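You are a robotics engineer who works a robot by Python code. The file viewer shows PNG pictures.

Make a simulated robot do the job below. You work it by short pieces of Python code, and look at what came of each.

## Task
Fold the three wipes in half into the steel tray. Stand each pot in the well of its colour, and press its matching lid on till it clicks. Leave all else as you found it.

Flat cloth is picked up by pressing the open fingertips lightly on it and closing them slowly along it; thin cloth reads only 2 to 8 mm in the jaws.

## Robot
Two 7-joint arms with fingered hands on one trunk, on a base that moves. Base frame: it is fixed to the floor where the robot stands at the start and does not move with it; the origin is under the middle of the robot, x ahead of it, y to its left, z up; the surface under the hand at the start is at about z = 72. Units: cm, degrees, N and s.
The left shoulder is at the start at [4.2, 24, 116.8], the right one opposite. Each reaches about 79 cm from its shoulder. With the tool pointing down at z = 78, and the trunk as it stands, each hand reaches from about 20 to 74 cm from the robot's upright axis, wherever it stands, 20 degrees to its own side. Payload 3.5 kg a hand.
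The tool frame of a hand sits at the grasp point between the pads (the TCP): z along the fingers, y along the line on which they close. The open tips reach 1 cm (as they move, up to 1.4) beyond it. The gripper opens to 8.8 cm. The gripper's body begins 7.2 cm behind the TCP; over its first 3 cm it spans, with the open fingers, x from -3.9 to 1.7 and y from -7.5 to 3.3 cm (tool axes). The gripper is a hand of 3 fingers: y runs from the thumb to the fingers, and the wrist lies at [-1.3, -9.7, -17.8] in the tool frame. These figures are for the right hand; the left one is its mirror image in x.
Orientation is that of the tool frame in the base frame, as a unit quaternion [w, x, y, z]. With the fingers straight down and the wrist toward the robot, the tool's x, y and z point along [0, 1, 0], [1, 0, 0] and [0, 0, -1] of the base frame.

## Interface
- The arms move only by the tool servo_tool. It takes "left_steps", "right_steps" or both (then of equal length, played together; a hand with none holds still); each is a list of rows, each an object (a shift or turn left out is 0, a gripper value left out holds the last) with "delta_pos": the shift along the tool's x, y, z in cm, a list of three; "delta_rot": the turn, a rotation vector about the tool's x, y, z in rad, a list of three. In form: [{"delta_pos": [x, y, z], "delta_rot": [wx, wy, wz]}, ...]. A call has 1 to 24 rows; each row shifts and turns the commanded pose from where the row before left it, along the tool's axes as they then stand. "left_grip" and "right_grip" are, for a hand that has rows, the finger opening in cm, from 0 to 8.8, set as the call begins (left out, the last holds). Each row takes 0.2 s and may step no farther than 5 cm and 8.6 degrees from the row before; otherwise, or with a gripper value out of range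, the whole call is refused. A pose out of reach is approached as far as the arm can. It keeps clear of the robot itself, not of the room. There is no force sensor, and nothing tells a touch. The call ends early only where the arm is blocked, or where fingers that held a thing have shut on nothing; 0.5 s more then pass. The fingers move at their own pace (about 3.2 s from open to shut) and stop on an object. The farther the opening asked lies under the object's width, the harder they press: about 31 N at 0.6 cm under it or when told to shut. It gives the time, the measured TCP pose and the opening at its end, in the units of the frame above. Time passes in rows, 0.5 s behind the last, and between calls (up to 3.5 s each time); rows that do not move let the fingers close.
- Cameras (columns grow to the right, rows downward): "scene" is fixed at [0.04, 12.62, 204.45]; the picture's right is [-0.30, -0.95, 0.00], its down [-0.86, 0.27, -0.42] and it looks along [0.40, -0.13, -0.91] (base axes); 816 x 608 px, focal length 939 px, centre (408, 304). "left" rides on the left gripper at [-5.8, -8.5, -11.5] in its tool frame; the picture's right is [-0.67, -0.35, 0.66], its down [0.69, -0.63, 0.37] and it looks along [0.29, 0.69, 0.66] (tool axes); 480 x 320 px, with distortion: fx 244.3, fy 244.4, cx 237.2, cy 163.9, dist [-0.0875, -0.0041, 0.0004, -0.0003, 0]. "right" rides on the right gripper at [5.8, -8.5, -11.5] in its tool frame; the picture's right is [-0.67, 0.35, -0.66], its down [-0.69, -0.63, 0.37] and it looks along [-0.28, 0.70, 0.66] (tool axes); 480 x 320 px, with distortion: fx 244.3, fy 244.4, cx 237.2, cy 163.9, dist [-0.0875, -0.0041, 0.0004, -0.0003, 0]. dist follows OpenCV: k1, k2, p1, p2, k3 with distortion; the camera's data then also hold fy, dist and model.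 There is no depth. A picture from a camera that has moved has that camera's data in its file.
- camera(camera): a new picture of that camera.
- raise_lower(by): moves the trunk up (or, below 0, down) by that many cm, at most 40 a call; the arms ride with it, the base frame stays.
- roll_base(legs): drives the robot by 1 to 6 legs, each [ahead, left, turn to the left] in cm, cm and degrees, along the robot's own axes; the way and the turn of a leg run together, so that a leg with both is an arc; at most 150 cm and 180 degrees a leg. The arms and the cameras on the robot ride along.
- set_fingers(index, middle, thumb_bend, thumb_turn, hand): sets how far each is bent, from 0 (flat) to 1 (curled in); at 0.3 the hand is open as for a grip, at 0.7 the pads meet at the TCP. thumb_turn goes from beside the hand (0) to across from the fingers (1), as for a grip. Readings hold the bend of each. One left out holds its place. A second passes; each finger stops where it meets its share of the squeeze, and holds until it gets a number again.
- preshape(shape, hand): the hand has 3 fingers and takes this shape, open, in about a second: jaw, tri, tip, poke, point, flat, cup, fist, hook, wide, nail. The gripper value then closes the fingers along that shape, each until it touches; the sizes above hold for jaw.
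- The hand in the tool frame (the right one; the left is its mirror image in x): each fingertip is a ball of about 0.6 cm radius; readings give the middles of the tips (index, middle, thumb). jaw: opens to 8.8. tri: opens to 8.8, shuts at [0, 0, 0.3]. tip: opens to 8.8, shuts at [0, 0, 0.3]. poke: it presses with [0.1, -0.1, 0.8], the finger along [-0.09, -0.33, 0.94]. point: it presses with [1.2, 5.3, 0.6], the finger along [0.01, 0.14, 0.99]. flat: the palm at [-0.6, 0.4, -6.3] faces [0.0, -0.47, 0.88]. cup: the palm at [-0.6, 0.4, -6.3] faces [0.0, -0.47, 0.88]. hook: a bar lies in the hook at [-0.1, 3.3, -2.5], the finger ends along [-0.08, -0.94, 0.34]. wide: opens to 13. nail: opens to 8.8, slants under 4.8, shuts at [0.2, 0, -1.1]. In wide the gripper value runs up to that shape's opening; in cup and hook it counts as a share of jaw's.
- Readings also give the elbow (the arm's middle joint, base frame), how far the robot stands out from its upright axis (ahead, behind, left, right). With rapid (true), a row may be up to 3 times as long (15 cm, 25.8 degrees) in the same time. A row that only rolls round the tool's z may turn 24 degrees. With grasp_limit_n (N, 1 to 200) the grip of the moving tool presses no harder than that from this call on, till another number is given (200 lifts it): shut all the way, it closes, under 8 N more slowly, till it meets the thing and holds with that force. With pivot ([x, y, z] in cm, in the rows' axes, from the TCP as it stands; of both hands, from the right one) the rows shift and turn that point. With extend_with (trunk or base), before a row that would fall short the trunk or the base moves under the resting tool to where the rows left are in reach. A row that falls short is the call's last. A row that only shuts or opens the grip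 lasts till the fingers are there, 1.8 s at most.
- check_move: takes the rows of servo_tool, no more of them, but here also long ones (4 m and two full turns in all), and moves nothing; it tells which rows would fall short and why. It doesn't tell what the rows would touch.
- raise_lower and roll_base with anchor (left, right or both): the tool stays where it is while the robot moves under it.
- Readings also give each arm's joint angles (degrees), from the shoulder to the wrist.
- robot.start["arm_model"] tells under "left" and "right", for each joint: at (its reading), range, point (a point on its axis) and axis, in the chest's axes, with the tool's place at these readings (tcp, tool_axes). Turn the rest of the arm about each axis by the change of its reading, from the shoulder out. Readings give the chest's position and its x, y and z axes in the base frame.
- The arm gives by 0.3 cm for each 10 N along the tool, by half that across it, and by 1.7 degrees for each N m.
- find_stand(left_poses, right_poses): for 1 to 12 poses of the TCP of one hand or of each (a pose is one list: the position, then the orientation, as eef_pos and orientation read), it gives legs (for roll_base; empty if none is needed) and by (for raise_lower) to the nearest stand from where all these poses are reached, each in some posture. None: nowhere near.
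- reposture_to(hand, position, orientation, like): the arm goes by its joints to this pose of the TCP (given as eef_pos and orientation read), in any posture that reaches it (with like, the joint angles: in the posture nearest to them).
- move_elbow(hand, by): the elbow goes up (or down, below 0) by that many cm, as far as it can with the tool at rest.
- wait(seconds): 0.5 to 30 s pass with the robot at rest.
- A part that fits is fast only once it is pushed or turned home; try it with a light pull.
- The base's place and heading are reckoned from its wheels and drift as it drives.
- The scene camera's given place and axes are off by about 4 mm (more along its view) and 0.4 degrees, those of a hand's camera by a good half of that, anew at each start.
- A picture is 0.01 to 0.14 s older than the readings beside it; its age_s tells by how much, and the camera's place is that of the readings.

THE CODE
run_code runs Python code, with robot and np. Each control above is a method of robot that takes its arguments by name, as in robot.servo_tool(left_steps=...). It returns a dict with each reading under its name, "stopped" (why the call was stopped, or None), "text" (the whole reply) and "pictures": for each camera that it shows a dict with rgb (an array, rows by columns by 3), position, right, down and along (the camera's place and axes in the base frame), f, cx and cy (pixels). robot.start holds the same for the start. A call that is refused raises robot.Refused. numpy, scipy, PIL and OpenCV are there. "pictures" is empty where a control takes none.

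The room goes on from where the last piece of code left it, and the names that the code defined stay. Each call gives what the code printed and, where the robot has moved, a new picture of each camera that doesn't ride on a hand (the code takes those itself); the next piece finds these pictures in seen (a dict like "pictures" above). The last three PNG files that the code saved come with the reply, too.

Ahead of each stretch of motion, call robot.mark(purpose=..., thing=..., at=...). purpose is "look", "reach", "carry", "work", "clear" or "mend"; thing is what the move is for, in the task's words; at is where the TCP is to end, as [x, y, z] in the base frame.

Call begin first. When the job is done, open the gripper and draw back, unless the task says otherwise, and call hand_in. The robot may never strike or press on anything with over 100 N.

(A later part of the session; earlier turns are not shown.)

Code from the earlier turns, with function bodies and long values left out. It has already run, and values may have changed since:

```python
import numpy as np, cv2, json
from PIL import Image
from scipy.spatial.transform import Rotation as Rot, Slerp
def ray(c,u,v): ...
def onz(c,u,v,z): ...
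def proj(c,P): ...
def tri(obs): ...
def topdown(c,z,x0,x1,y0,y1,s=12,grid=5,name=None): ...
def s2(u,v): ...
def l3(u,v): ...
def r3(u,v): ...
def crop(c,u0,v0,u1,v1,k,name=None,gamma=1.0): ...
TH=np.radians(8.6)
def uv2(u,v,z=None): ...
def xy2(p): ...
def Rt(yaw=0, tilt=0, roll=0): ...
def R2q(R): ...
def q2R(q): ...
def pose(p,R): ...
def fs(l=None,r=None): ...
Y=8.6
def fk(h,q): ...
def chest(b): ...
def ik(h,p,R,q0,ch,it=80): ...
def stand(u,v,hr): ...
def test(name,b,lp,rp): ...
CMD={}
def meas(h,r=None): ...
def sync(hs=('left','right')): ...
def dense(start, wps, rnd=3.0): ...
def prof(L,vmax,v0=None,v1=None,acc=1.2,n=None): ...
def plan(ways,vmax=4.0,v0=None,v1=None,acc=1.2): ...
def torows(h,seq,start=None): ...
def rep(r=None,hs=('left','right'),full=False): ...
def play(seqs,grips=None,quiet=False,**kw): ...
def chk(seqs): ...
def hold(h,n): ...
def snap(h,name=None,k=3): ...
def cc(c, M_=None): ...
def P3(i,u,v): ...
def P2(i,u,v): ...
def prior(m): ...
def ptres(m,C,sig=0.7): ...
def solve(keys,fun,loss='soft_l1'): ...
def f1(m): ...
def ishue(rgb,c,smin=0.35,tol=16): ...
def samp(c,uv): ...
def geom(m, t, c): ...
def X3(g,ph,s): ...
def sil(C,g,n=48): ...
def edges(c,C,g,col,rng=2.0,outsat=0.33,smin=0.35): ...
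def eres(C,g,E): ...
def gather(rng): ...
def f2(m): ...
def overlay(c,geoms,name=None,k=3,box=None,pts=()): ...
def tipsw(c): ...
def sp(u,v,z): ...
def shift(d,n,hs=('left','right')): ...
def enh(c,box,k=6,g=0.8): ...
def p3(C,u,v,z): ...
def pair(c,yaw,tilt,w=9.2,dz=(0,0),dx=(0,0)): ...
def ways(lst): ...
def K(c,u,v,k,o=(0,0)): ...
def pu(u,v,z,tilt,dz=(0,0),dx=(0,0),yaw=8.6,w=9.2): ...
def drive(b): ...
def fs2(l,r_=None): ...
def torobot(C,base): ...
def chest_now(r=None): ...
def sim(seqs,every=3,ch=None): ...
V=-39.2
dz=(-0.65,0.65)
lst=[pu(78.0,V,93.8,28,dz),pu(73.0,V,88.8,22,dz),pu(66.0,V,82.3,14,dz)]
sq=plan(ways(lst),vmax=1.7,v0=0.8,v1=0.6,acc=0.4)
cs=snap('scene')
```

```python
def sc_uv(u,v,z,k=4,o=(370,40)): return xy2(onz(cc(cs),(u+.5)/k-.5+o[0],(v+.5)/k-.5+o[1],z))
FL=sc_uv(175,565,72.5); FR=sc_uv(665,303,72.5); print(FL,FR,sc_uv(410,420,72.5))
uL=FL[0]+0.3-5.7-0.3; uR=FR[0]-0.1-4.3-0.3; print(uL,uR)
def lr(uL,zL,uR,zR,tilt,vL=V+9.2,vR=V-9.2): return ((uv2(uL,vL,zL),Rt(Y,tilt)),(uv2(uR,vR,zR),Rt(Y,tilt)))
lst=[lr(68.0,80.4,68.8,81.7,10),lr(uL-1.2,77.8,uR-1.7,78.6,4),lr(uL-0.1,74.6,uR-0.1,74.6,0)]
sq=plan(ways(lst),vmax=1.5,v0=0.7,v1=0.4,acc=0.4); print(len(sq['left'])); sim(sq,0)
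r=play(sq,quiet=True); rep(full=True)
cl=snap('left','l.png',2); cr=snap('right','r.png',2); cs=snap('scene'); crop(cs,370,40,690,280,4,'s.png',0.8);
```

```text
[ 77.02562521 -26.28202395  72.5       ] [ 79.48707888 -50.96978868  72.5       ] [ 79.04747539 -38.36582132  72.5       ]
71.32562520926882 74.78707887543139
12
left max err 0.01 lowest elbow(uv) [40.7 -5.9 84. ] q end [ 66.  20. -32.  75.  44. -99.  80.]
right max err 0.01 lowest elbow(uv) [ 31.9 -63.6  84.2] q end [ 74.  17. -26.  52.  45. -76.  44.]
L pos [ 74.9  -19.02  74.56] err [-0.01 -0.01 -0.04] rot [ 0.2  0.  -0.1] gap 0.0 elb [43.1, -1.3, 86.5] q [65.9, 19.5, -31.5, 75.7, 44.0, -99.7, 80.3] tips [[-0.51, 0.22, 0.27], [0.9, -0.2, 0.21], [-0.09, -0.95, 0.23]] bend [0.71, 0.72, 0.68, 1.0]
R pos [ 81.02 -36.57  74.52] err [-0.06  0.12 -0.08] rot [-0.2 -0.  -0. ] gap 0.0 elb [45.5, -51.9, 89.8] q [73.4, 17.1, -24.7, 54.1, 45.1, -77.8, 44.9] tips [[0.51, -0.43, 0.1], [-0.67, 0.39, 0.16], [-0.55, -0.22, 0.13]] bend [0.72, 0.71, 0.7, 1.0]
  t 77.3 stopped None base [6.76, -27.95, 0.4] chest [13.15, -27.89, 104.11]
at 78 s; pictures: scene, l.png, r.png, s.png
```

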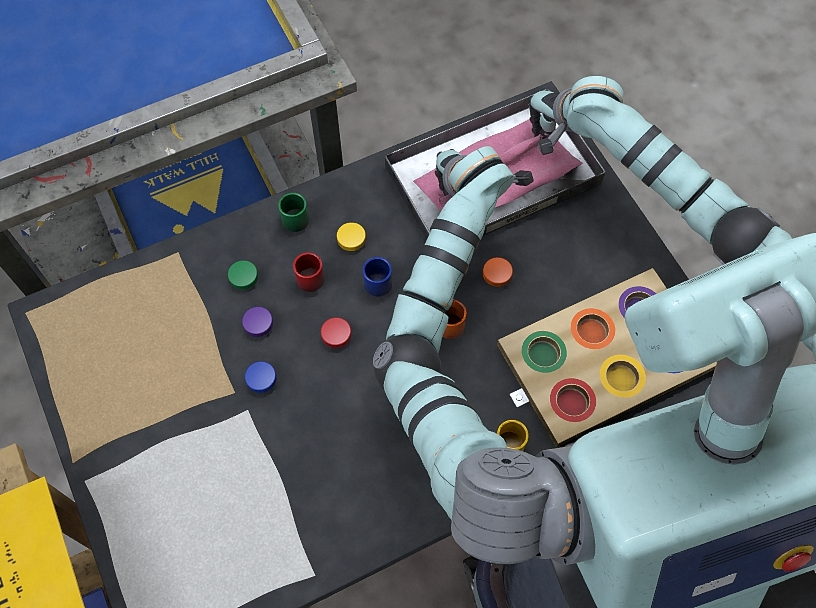

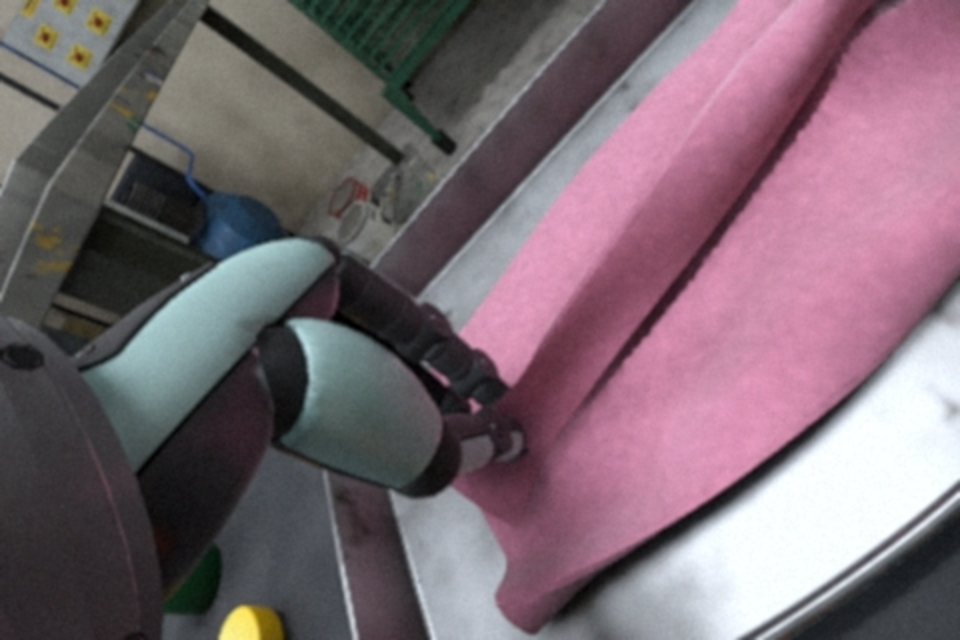

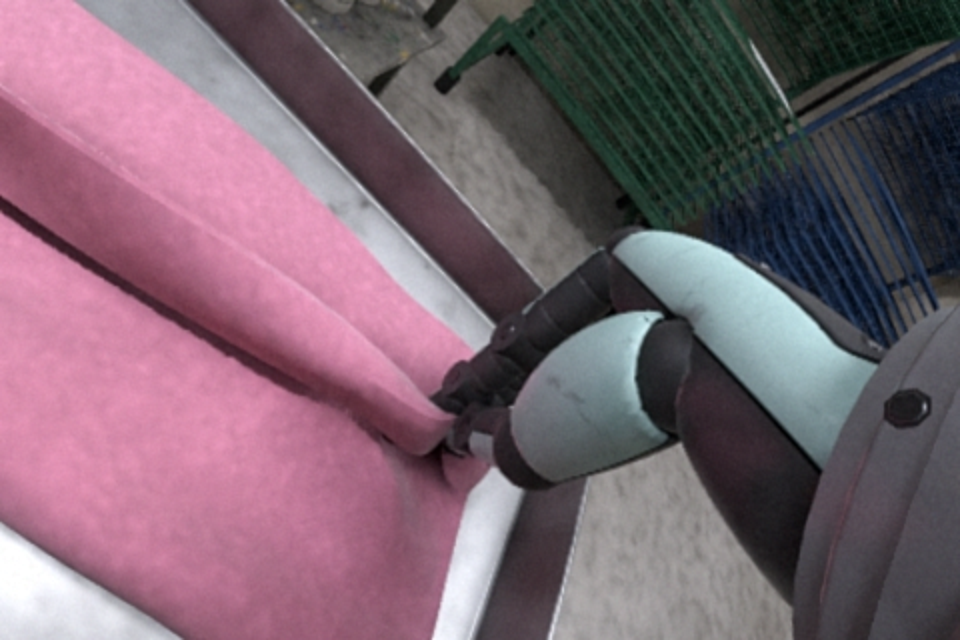

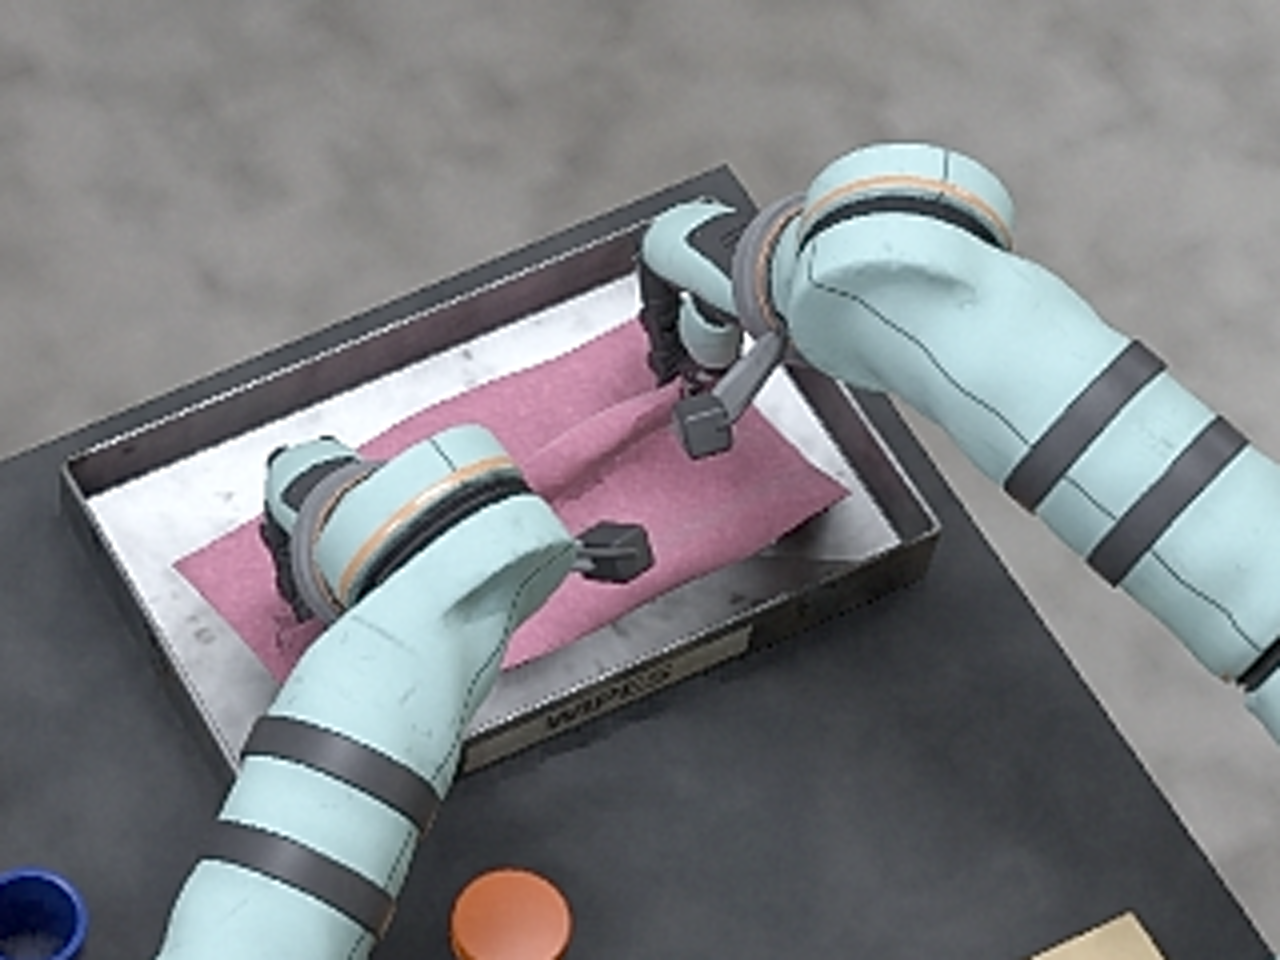

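```python
print(sc_uv(640,603,73.2),sc_uv(850,492,73.2))
robot.mark(purpose='clear',thing='pink wipe',at=[float(a) for a in CMD['left'][0]+[3,0,5]])
fw=np.r_[uv2(1,0),0]
r=play(shift(fw*1.0+[0,0,0.2],7),{'left':3.6,'right':3.6},quiet=True); rep(full=True)
cl=snap('left','l.png',2); cr=snap('right','r.png',2); cs=snap('scene'); crop(cs,370,40,690,280,4,'s.png',0.8);
```

```text
[ 66.49531607 -42.28785115  73.2       ] [ 67.3121668  -52.75271958  73.2       ]
L pos [ 75.86 -18.8   74.7 ] err [-0.04  0.06 -0.1 ] rot [ 0.2  0.  -0.1] gap 3.47 elb [43.5, -1.6, 87.1] q [67.4, 19.5, -31.5, 72.9, 43.8, -97.8, 78.7] tips [[-0.46, 2.45, 0.44], [0.93, 2.49, 0.29], [-0.04, -2.46, 0.27]] bend [0.53, 0.54, 0.54, 1.0]
R pos [ 82.03 -36.45  74.72] err [-0.04  0.09 -0.08] rot [-0.2 -0.  -0. ] gap 3.62 elb [46.1, -51.1, 90.9] q [76.0, 16.4, -24.8, 49.0, 45.0, -75.1, 42.7] tips [[0.48, 2.4, 0.34], [-0.92, 2.4, 0.26], [0.0, -2.52, 0.17]] bend [0.53, 0.54, 0.54, 1.0]
  t 79.3 stopped None base [6.76, -27.95, 0.4] chest [13.16, -27.87, 104.11]
at 80 s; pictures: scene, l.png, r.png, s.png
```

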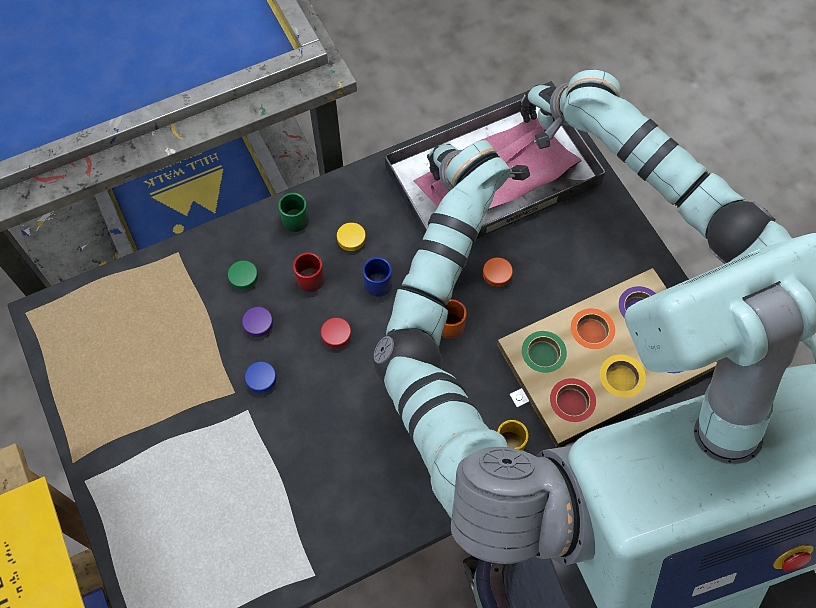

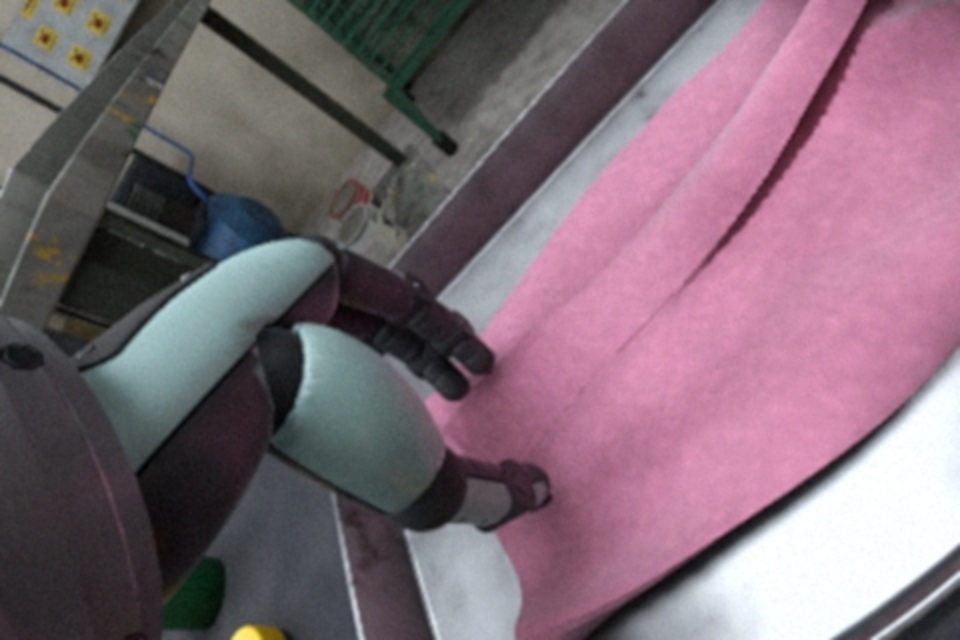

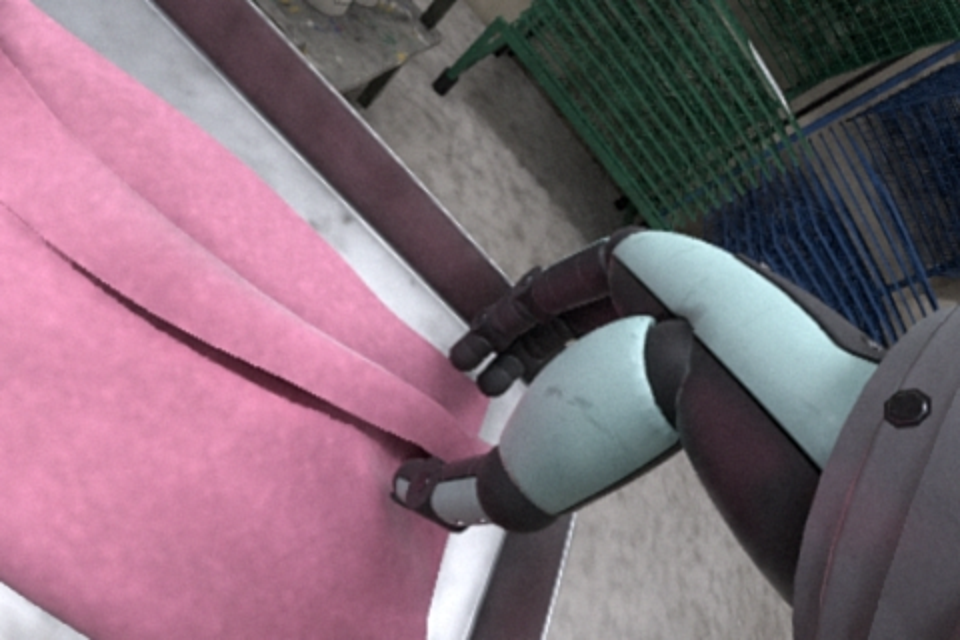

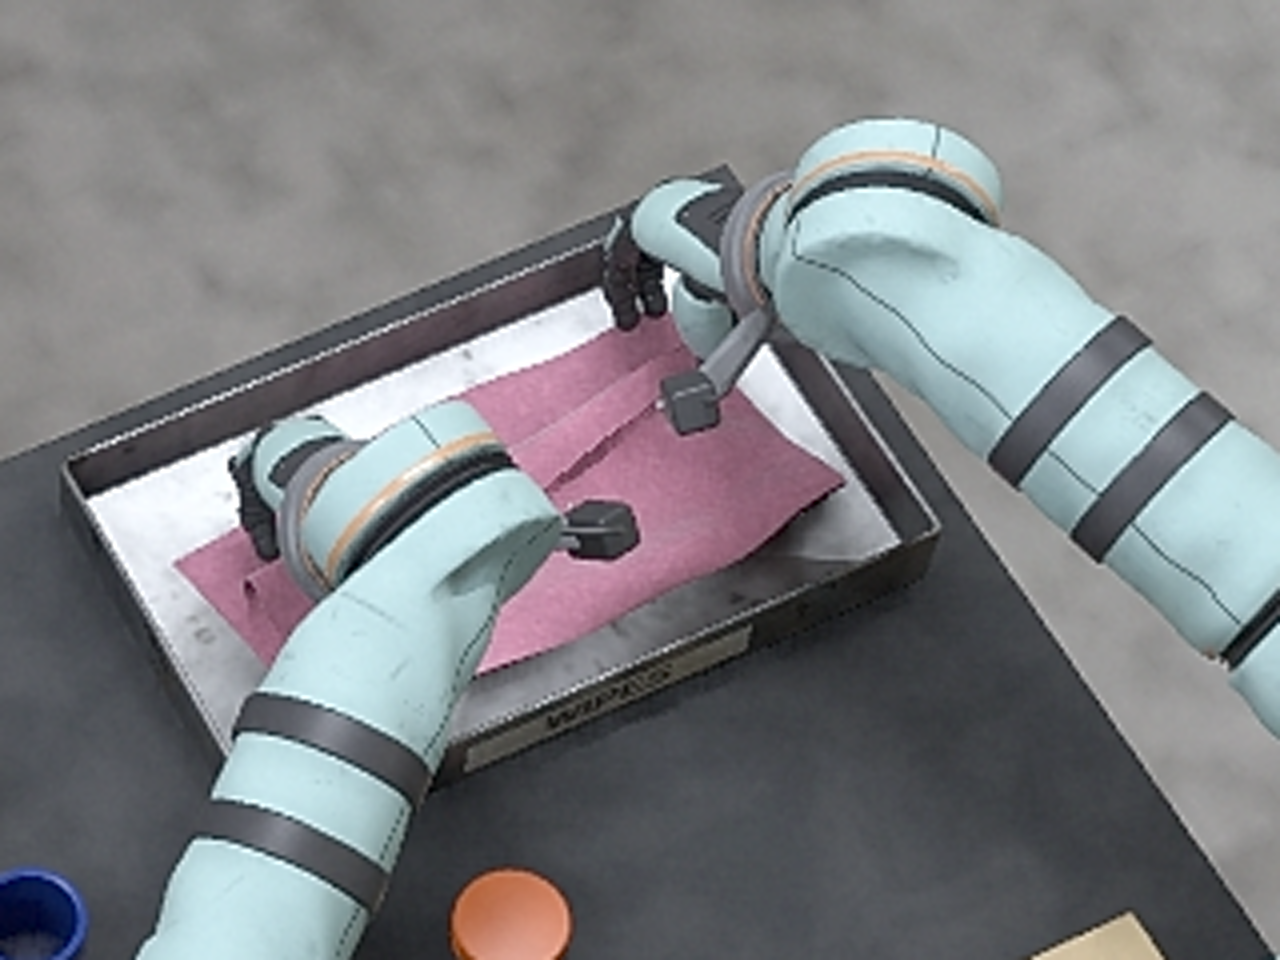

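```python
def tduv(c,z,u0,u1,v0,v1,s=20,grid=2,name=None):
    C=dict(cc(c)); Rz=Rot.from_euler('z',-TH).as_matrix()
    for k in('position','right','down','along'): C[k]=Rz@np.array(C[k])
    return topdown(C,z,u0,u1,v0,v1,s,grid,name)
ims=[tduv(c,72.9,61,84,-56,-21,s=22) for c in (cl,cr,cs)]
ims.append(ims[0]//2+ims[1]//2)
Image.fromarray(np.vstack([np.hstack(ims[:2]),np.hstack(ims[2:])])).save('a.png')
for c in (cl,cr): print([xy2(t).round(1) for t in tipsw(c)])
```

```text
[array([ 74.6, -30.4,  74.3]), array([ 74.7, -29. ,  74.4]), array([ 69.7, -30. ,  74.4])]
[array([ 78.1, -47.8,  74.4]), array([ 78.1, -49.2,  74.5]), array([ 73.1, -48.3,  74.6])]
at 80 s; pictures: a.png
```

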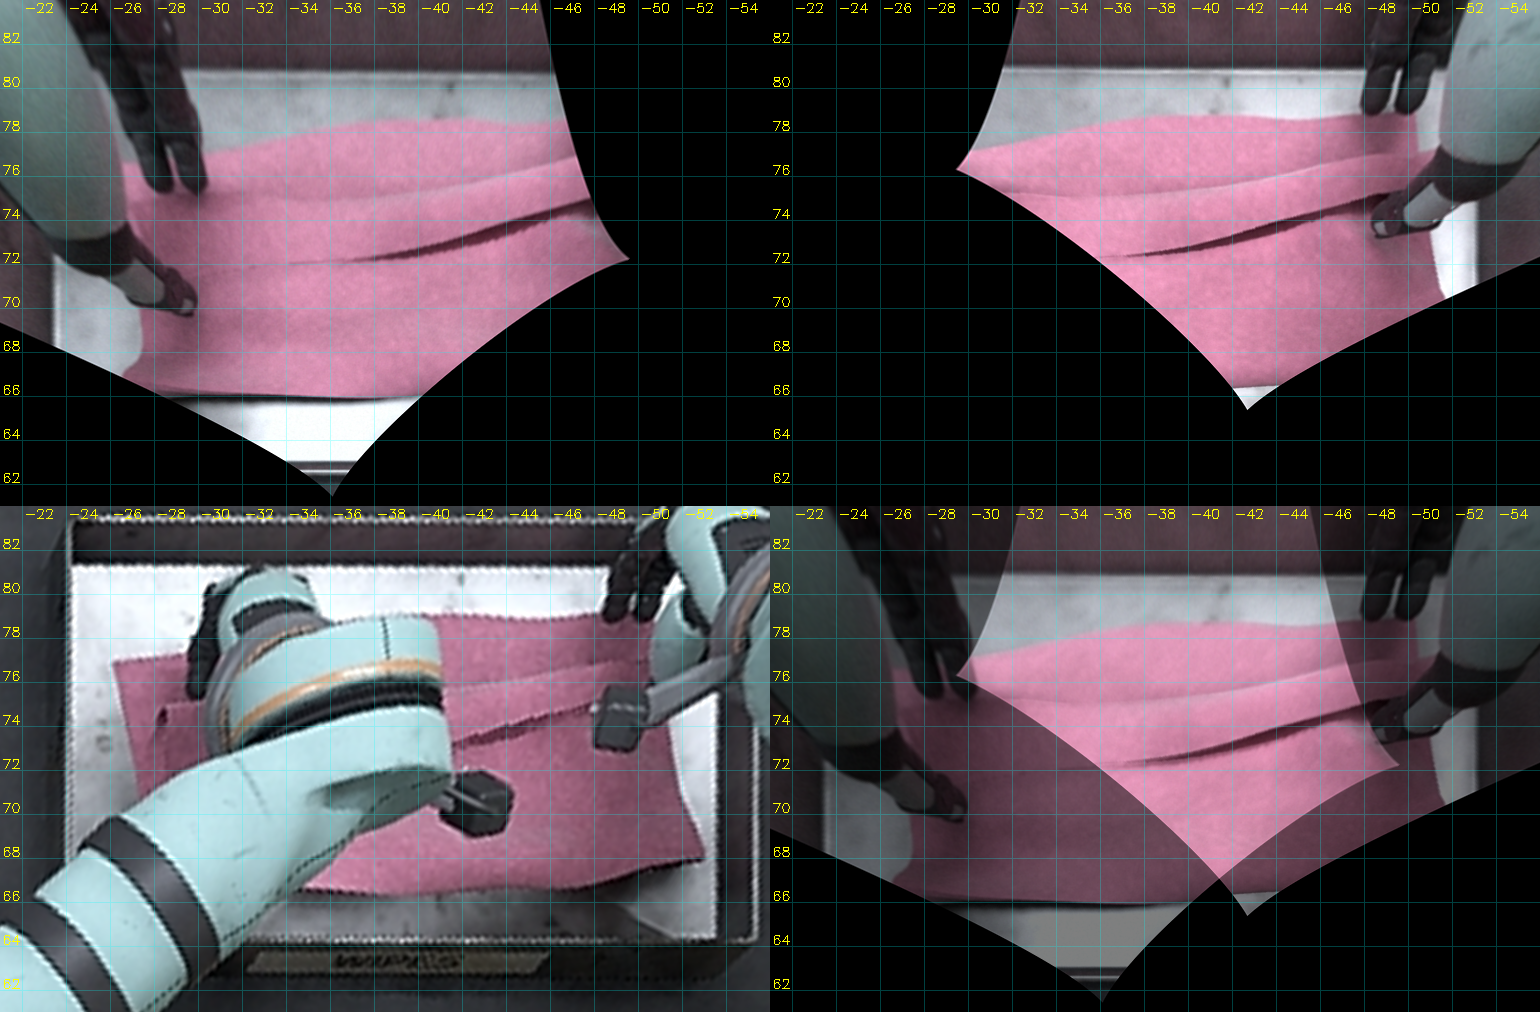

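```python
def thumbpose(u,v,z,tilt,tip=(0,-5.0,0.15)):
    R=Rt(Y,tilt); return (uv2(u,v,z)-R@np.array(tip),R)
robot.mark(purpose='work',thing='pink wipe',at=[float(a) for a in thumbpose(78.5,-30.5,73.3,28)[0]])
W={'left':[(CMD['left'][0]+[0,0,2.2],Rt(Y,10)),thumbpose(70.0,-30.5,74.4,28),thumbpose(70.3,-30.5,73.15,28)],
   'right':[(CMD['right'][0]+[-0.3,0,2.4],Rt(Y,10)),thumbpose(72.6,-47.5,74.4,28),thumbpose(72.9,-47.5,73.3,28)]}
sq=plan(W,vmax=2.6,v0=2.0,v1=0.3,acc=0.7); print(len(sq['left'])); sim(sq,0)
r=play(sq,{'left':8.8,'right':8.8},quiet=True); rep(full=True)
cl=snap('left','l.png',2); cr=snap('right','r.png',2)
for c in (cl,cr): print([xy2(t).round(2) for t in tipsw(c)])
```

```text
10
left max err 0.01 lowest elbow(uv) [41.6 -5.5 85. ] q end [ 62.  23. -43.  80.  11. -79.  91.]
right max err 0.00 lowest elbow(uv) [ 34.  -60.2  85.1] q end [ 63.  19. -30.  66.  13. -49.  55.]
L pos [ 78.29 -18.94  75.63] err [-0.08  0.06  0.  ] rot [-0.1  0.1 -0.2] gap 8.12 elb [41.6, 0.9, 85.1] q [61.9, 23.5, -43.4, 80.6, 11.0, -79.2, 91.2] tips [[-0.44, 4.83, 0.28], [0.92, 5.07, 0.35], [0.04, -4.97, 0.12]] bend [0.31, 0.3, 0.35, 0.97]
R pos [ 83.34 -35.38  75.74] err [-0.14  0.04 -0.04] rot [-0.   0.1  0.3] gap 8.59 elb [42.21, -54.5, 85.1] q [62.3, 19.0, -29.0, 67.2, 13.5, -49.9, 53.9] tips [[0.56, 4.87, 0.18], [-0.87, 4.98, 0.34], [-0.04, -5.03, 0.11]] bend [0.31, 0.3, 0.3, 0.97]
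  t 81.9 stopped None base [6.76, -27.95, 0.4] chest [13.08, -27.88, 104.16]
[array([ 78.98, -30.89,  77.64]), array([ 79.23, -29.53,  77.69]), array([ 70.24, -30.38,  73.2 ])]
[array([ 81.5 , -46.86,  77.86]), array([ 81.68, -48.29,  77.77]), array([ 72.72, -47.51,  73.29])]
at 84 s; pictures: scene, l.png, r.png
```

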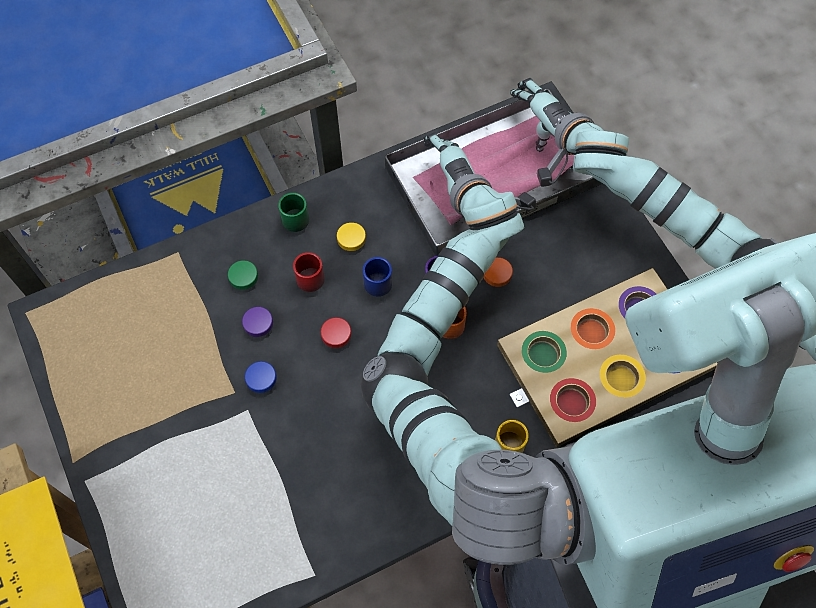

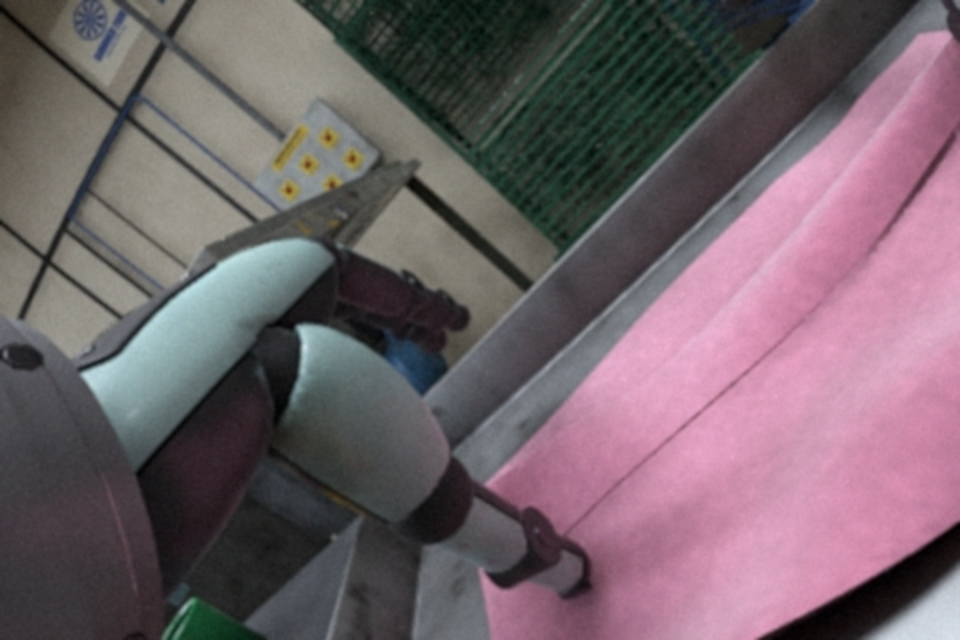

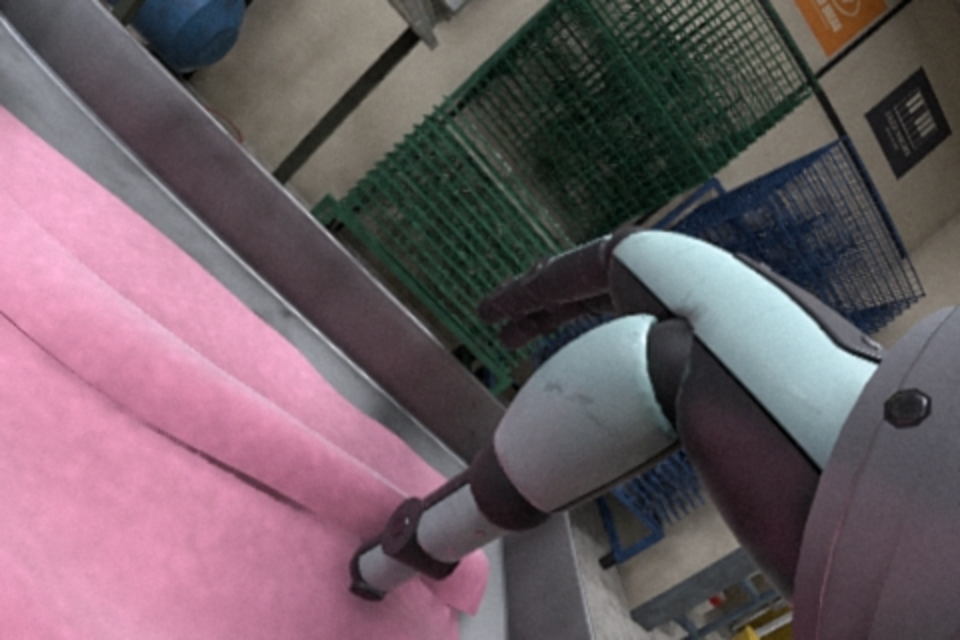

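```python
W={'left':[thumbpose(70.9,-30.5,73.08,28)+(0.3,),thumbpose(75.0,-30.3,73.12,28)],
   'right':[thumbpose(73.3,-47.5,73.1,28)+(0.3,),thumbpose(76.9,-47.7,73.12,28)]}
sq=plan(W,vmax=0.8,v0=0.4,v1=0.6,acc=0.3); print(len(sq['left']))
r=play(sq,quiet=True); rep()
cl=snap('left','l.png',2); cr=snap('right','r.png',2); cs=snap('scene'); crop(cs,370,40,690,280,4,'s.png',0.8);
```

```text
7
L pos [ 82.85 -18.06  75.6 ] err [-0.13  0.03  0.  ] rot [-0.   0.3 -0.2] gap 8.69 elb [43.7, -0.7, 87.6]
R pos [ 87.26 -35.01  75.59] err [-0.2   0.   -0.01] rot [-0.   0.5 -0.2] gap 8.59 elb [44.8, -51.5, 88.5]
  t 86.0 stopped None base [6.76, -27.95, 0.4] chest [13.01, -27.86, 104.16]
at 86 s; pictures: scene, l.png, r.png, s.png
```

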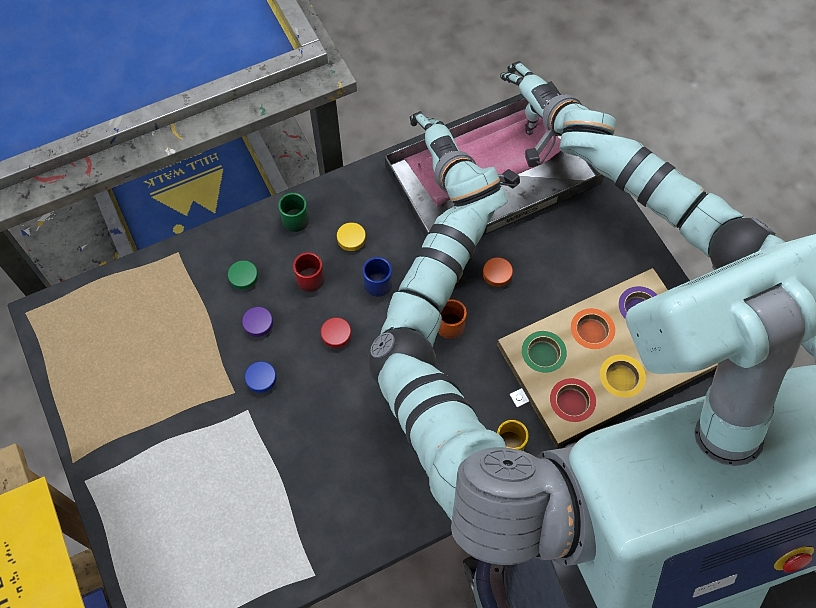

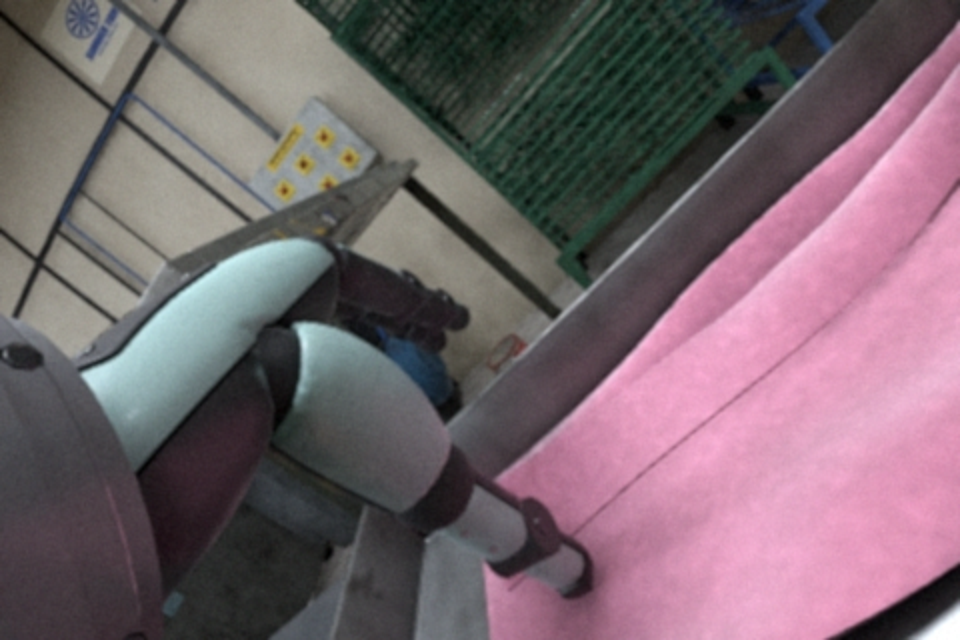

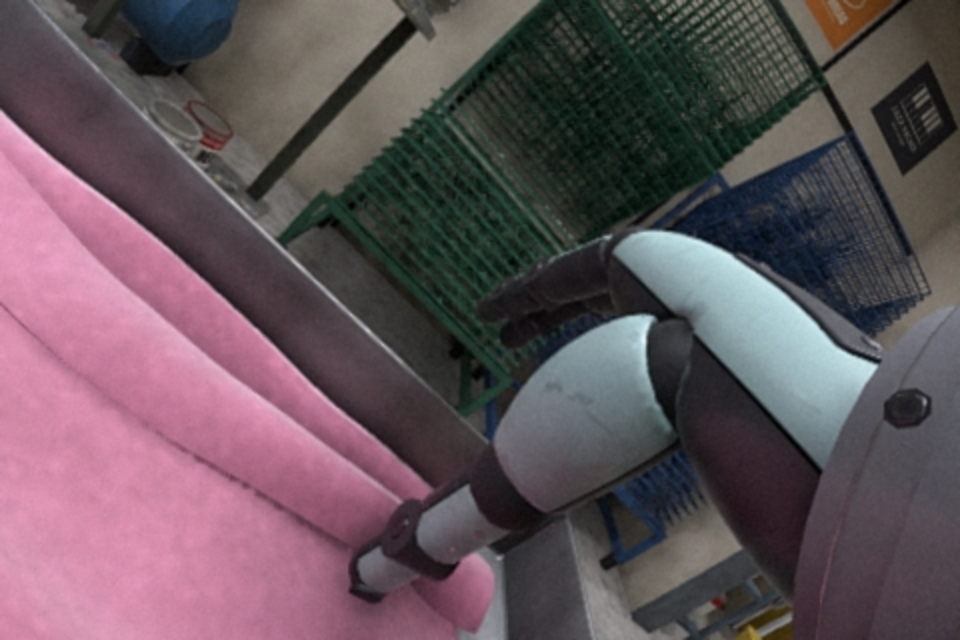

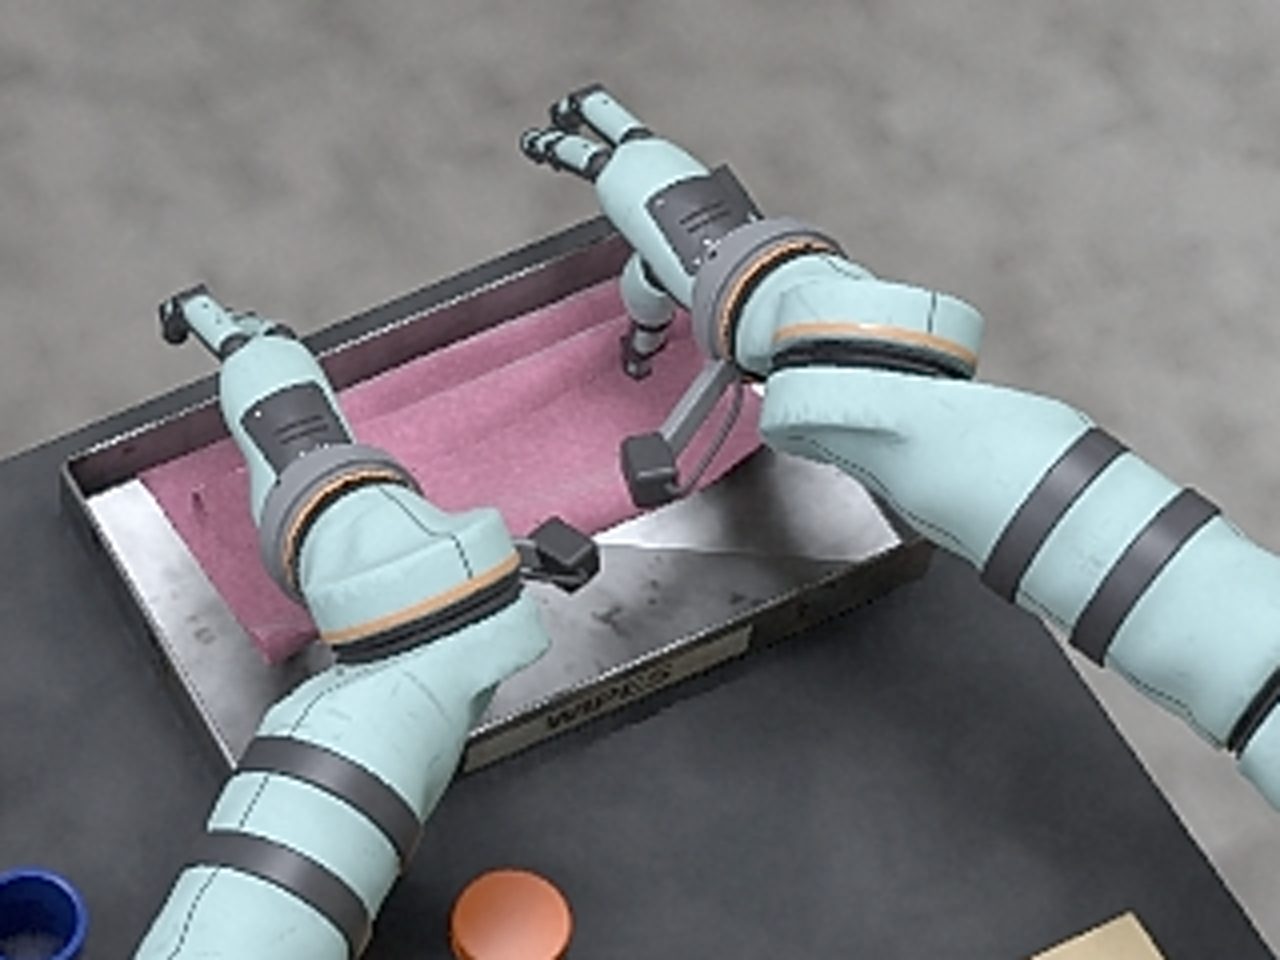

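```python
robot.mark(purpose='mend',thing='pink wipe',at=[float(a) for a in thumbpose(70.8,-30.5,73.3,28)[0]])
W={'left':[thumbpose(70.8,-30.6,73.08,28)],'right':[thumbpose(71.3,-47.95,73.08,28)]}
sq=plan(W,vmax=1.0,v0=0.5,v1=0.4,acc=0.3)
for h in sq: sq[h].append((sq[h][-1][0]+[0,0,0.3],sq[h][-1][1]))
r=play(sq,quiet=True); rep()
cl=snap('left','l.png',3); cr=snap('right','r.png',3); cs=snap('scene')
ims=[tduv(c,72.7,61,84,-56,-21,s=22) for c in (cl,cr,cs)]
ims.append(ims[0]//2+ims[1]//2)
Image.fromarray(np.vstack([np.hstack(ims[:2]),np.hstack(ims[2:])])).save('a.png')
for c in (cl,cr): print([xy2(t).round(2) for t in tipsw(c)])
```

```text
L pos [ 78.82 -19.    75.77] err [-0.06  0.02 -0.09] rot [-0.1  0.1 -0.2] gap 8.69 elb [41.9, 0.7, 85.4]
R pos [ 81.83 -36.09  75.82] err [-0.13  0.01 -0.04] rot [-0.   0.2 -0.2] gap 8.53 elb [41.3, -55.8, 84.1]
  t 88.3 stopped None base [6.76, -27.95, 0.4] chest [13.12, -27.89, 104.11]
[array([ 79.49, -31.02,  77.78]), array([ 79.74, -29.66,  77.83]), array([ 70.64, -30.65,  73.32])]
[array([ 79.91, -47.37,  77.93]), array([ 80.07, -48.8 ,  77.84]), array([ 71.13, -47.86,  73.39])]
at 88 s; pictures: scene, l.png, r.png, a.png
```

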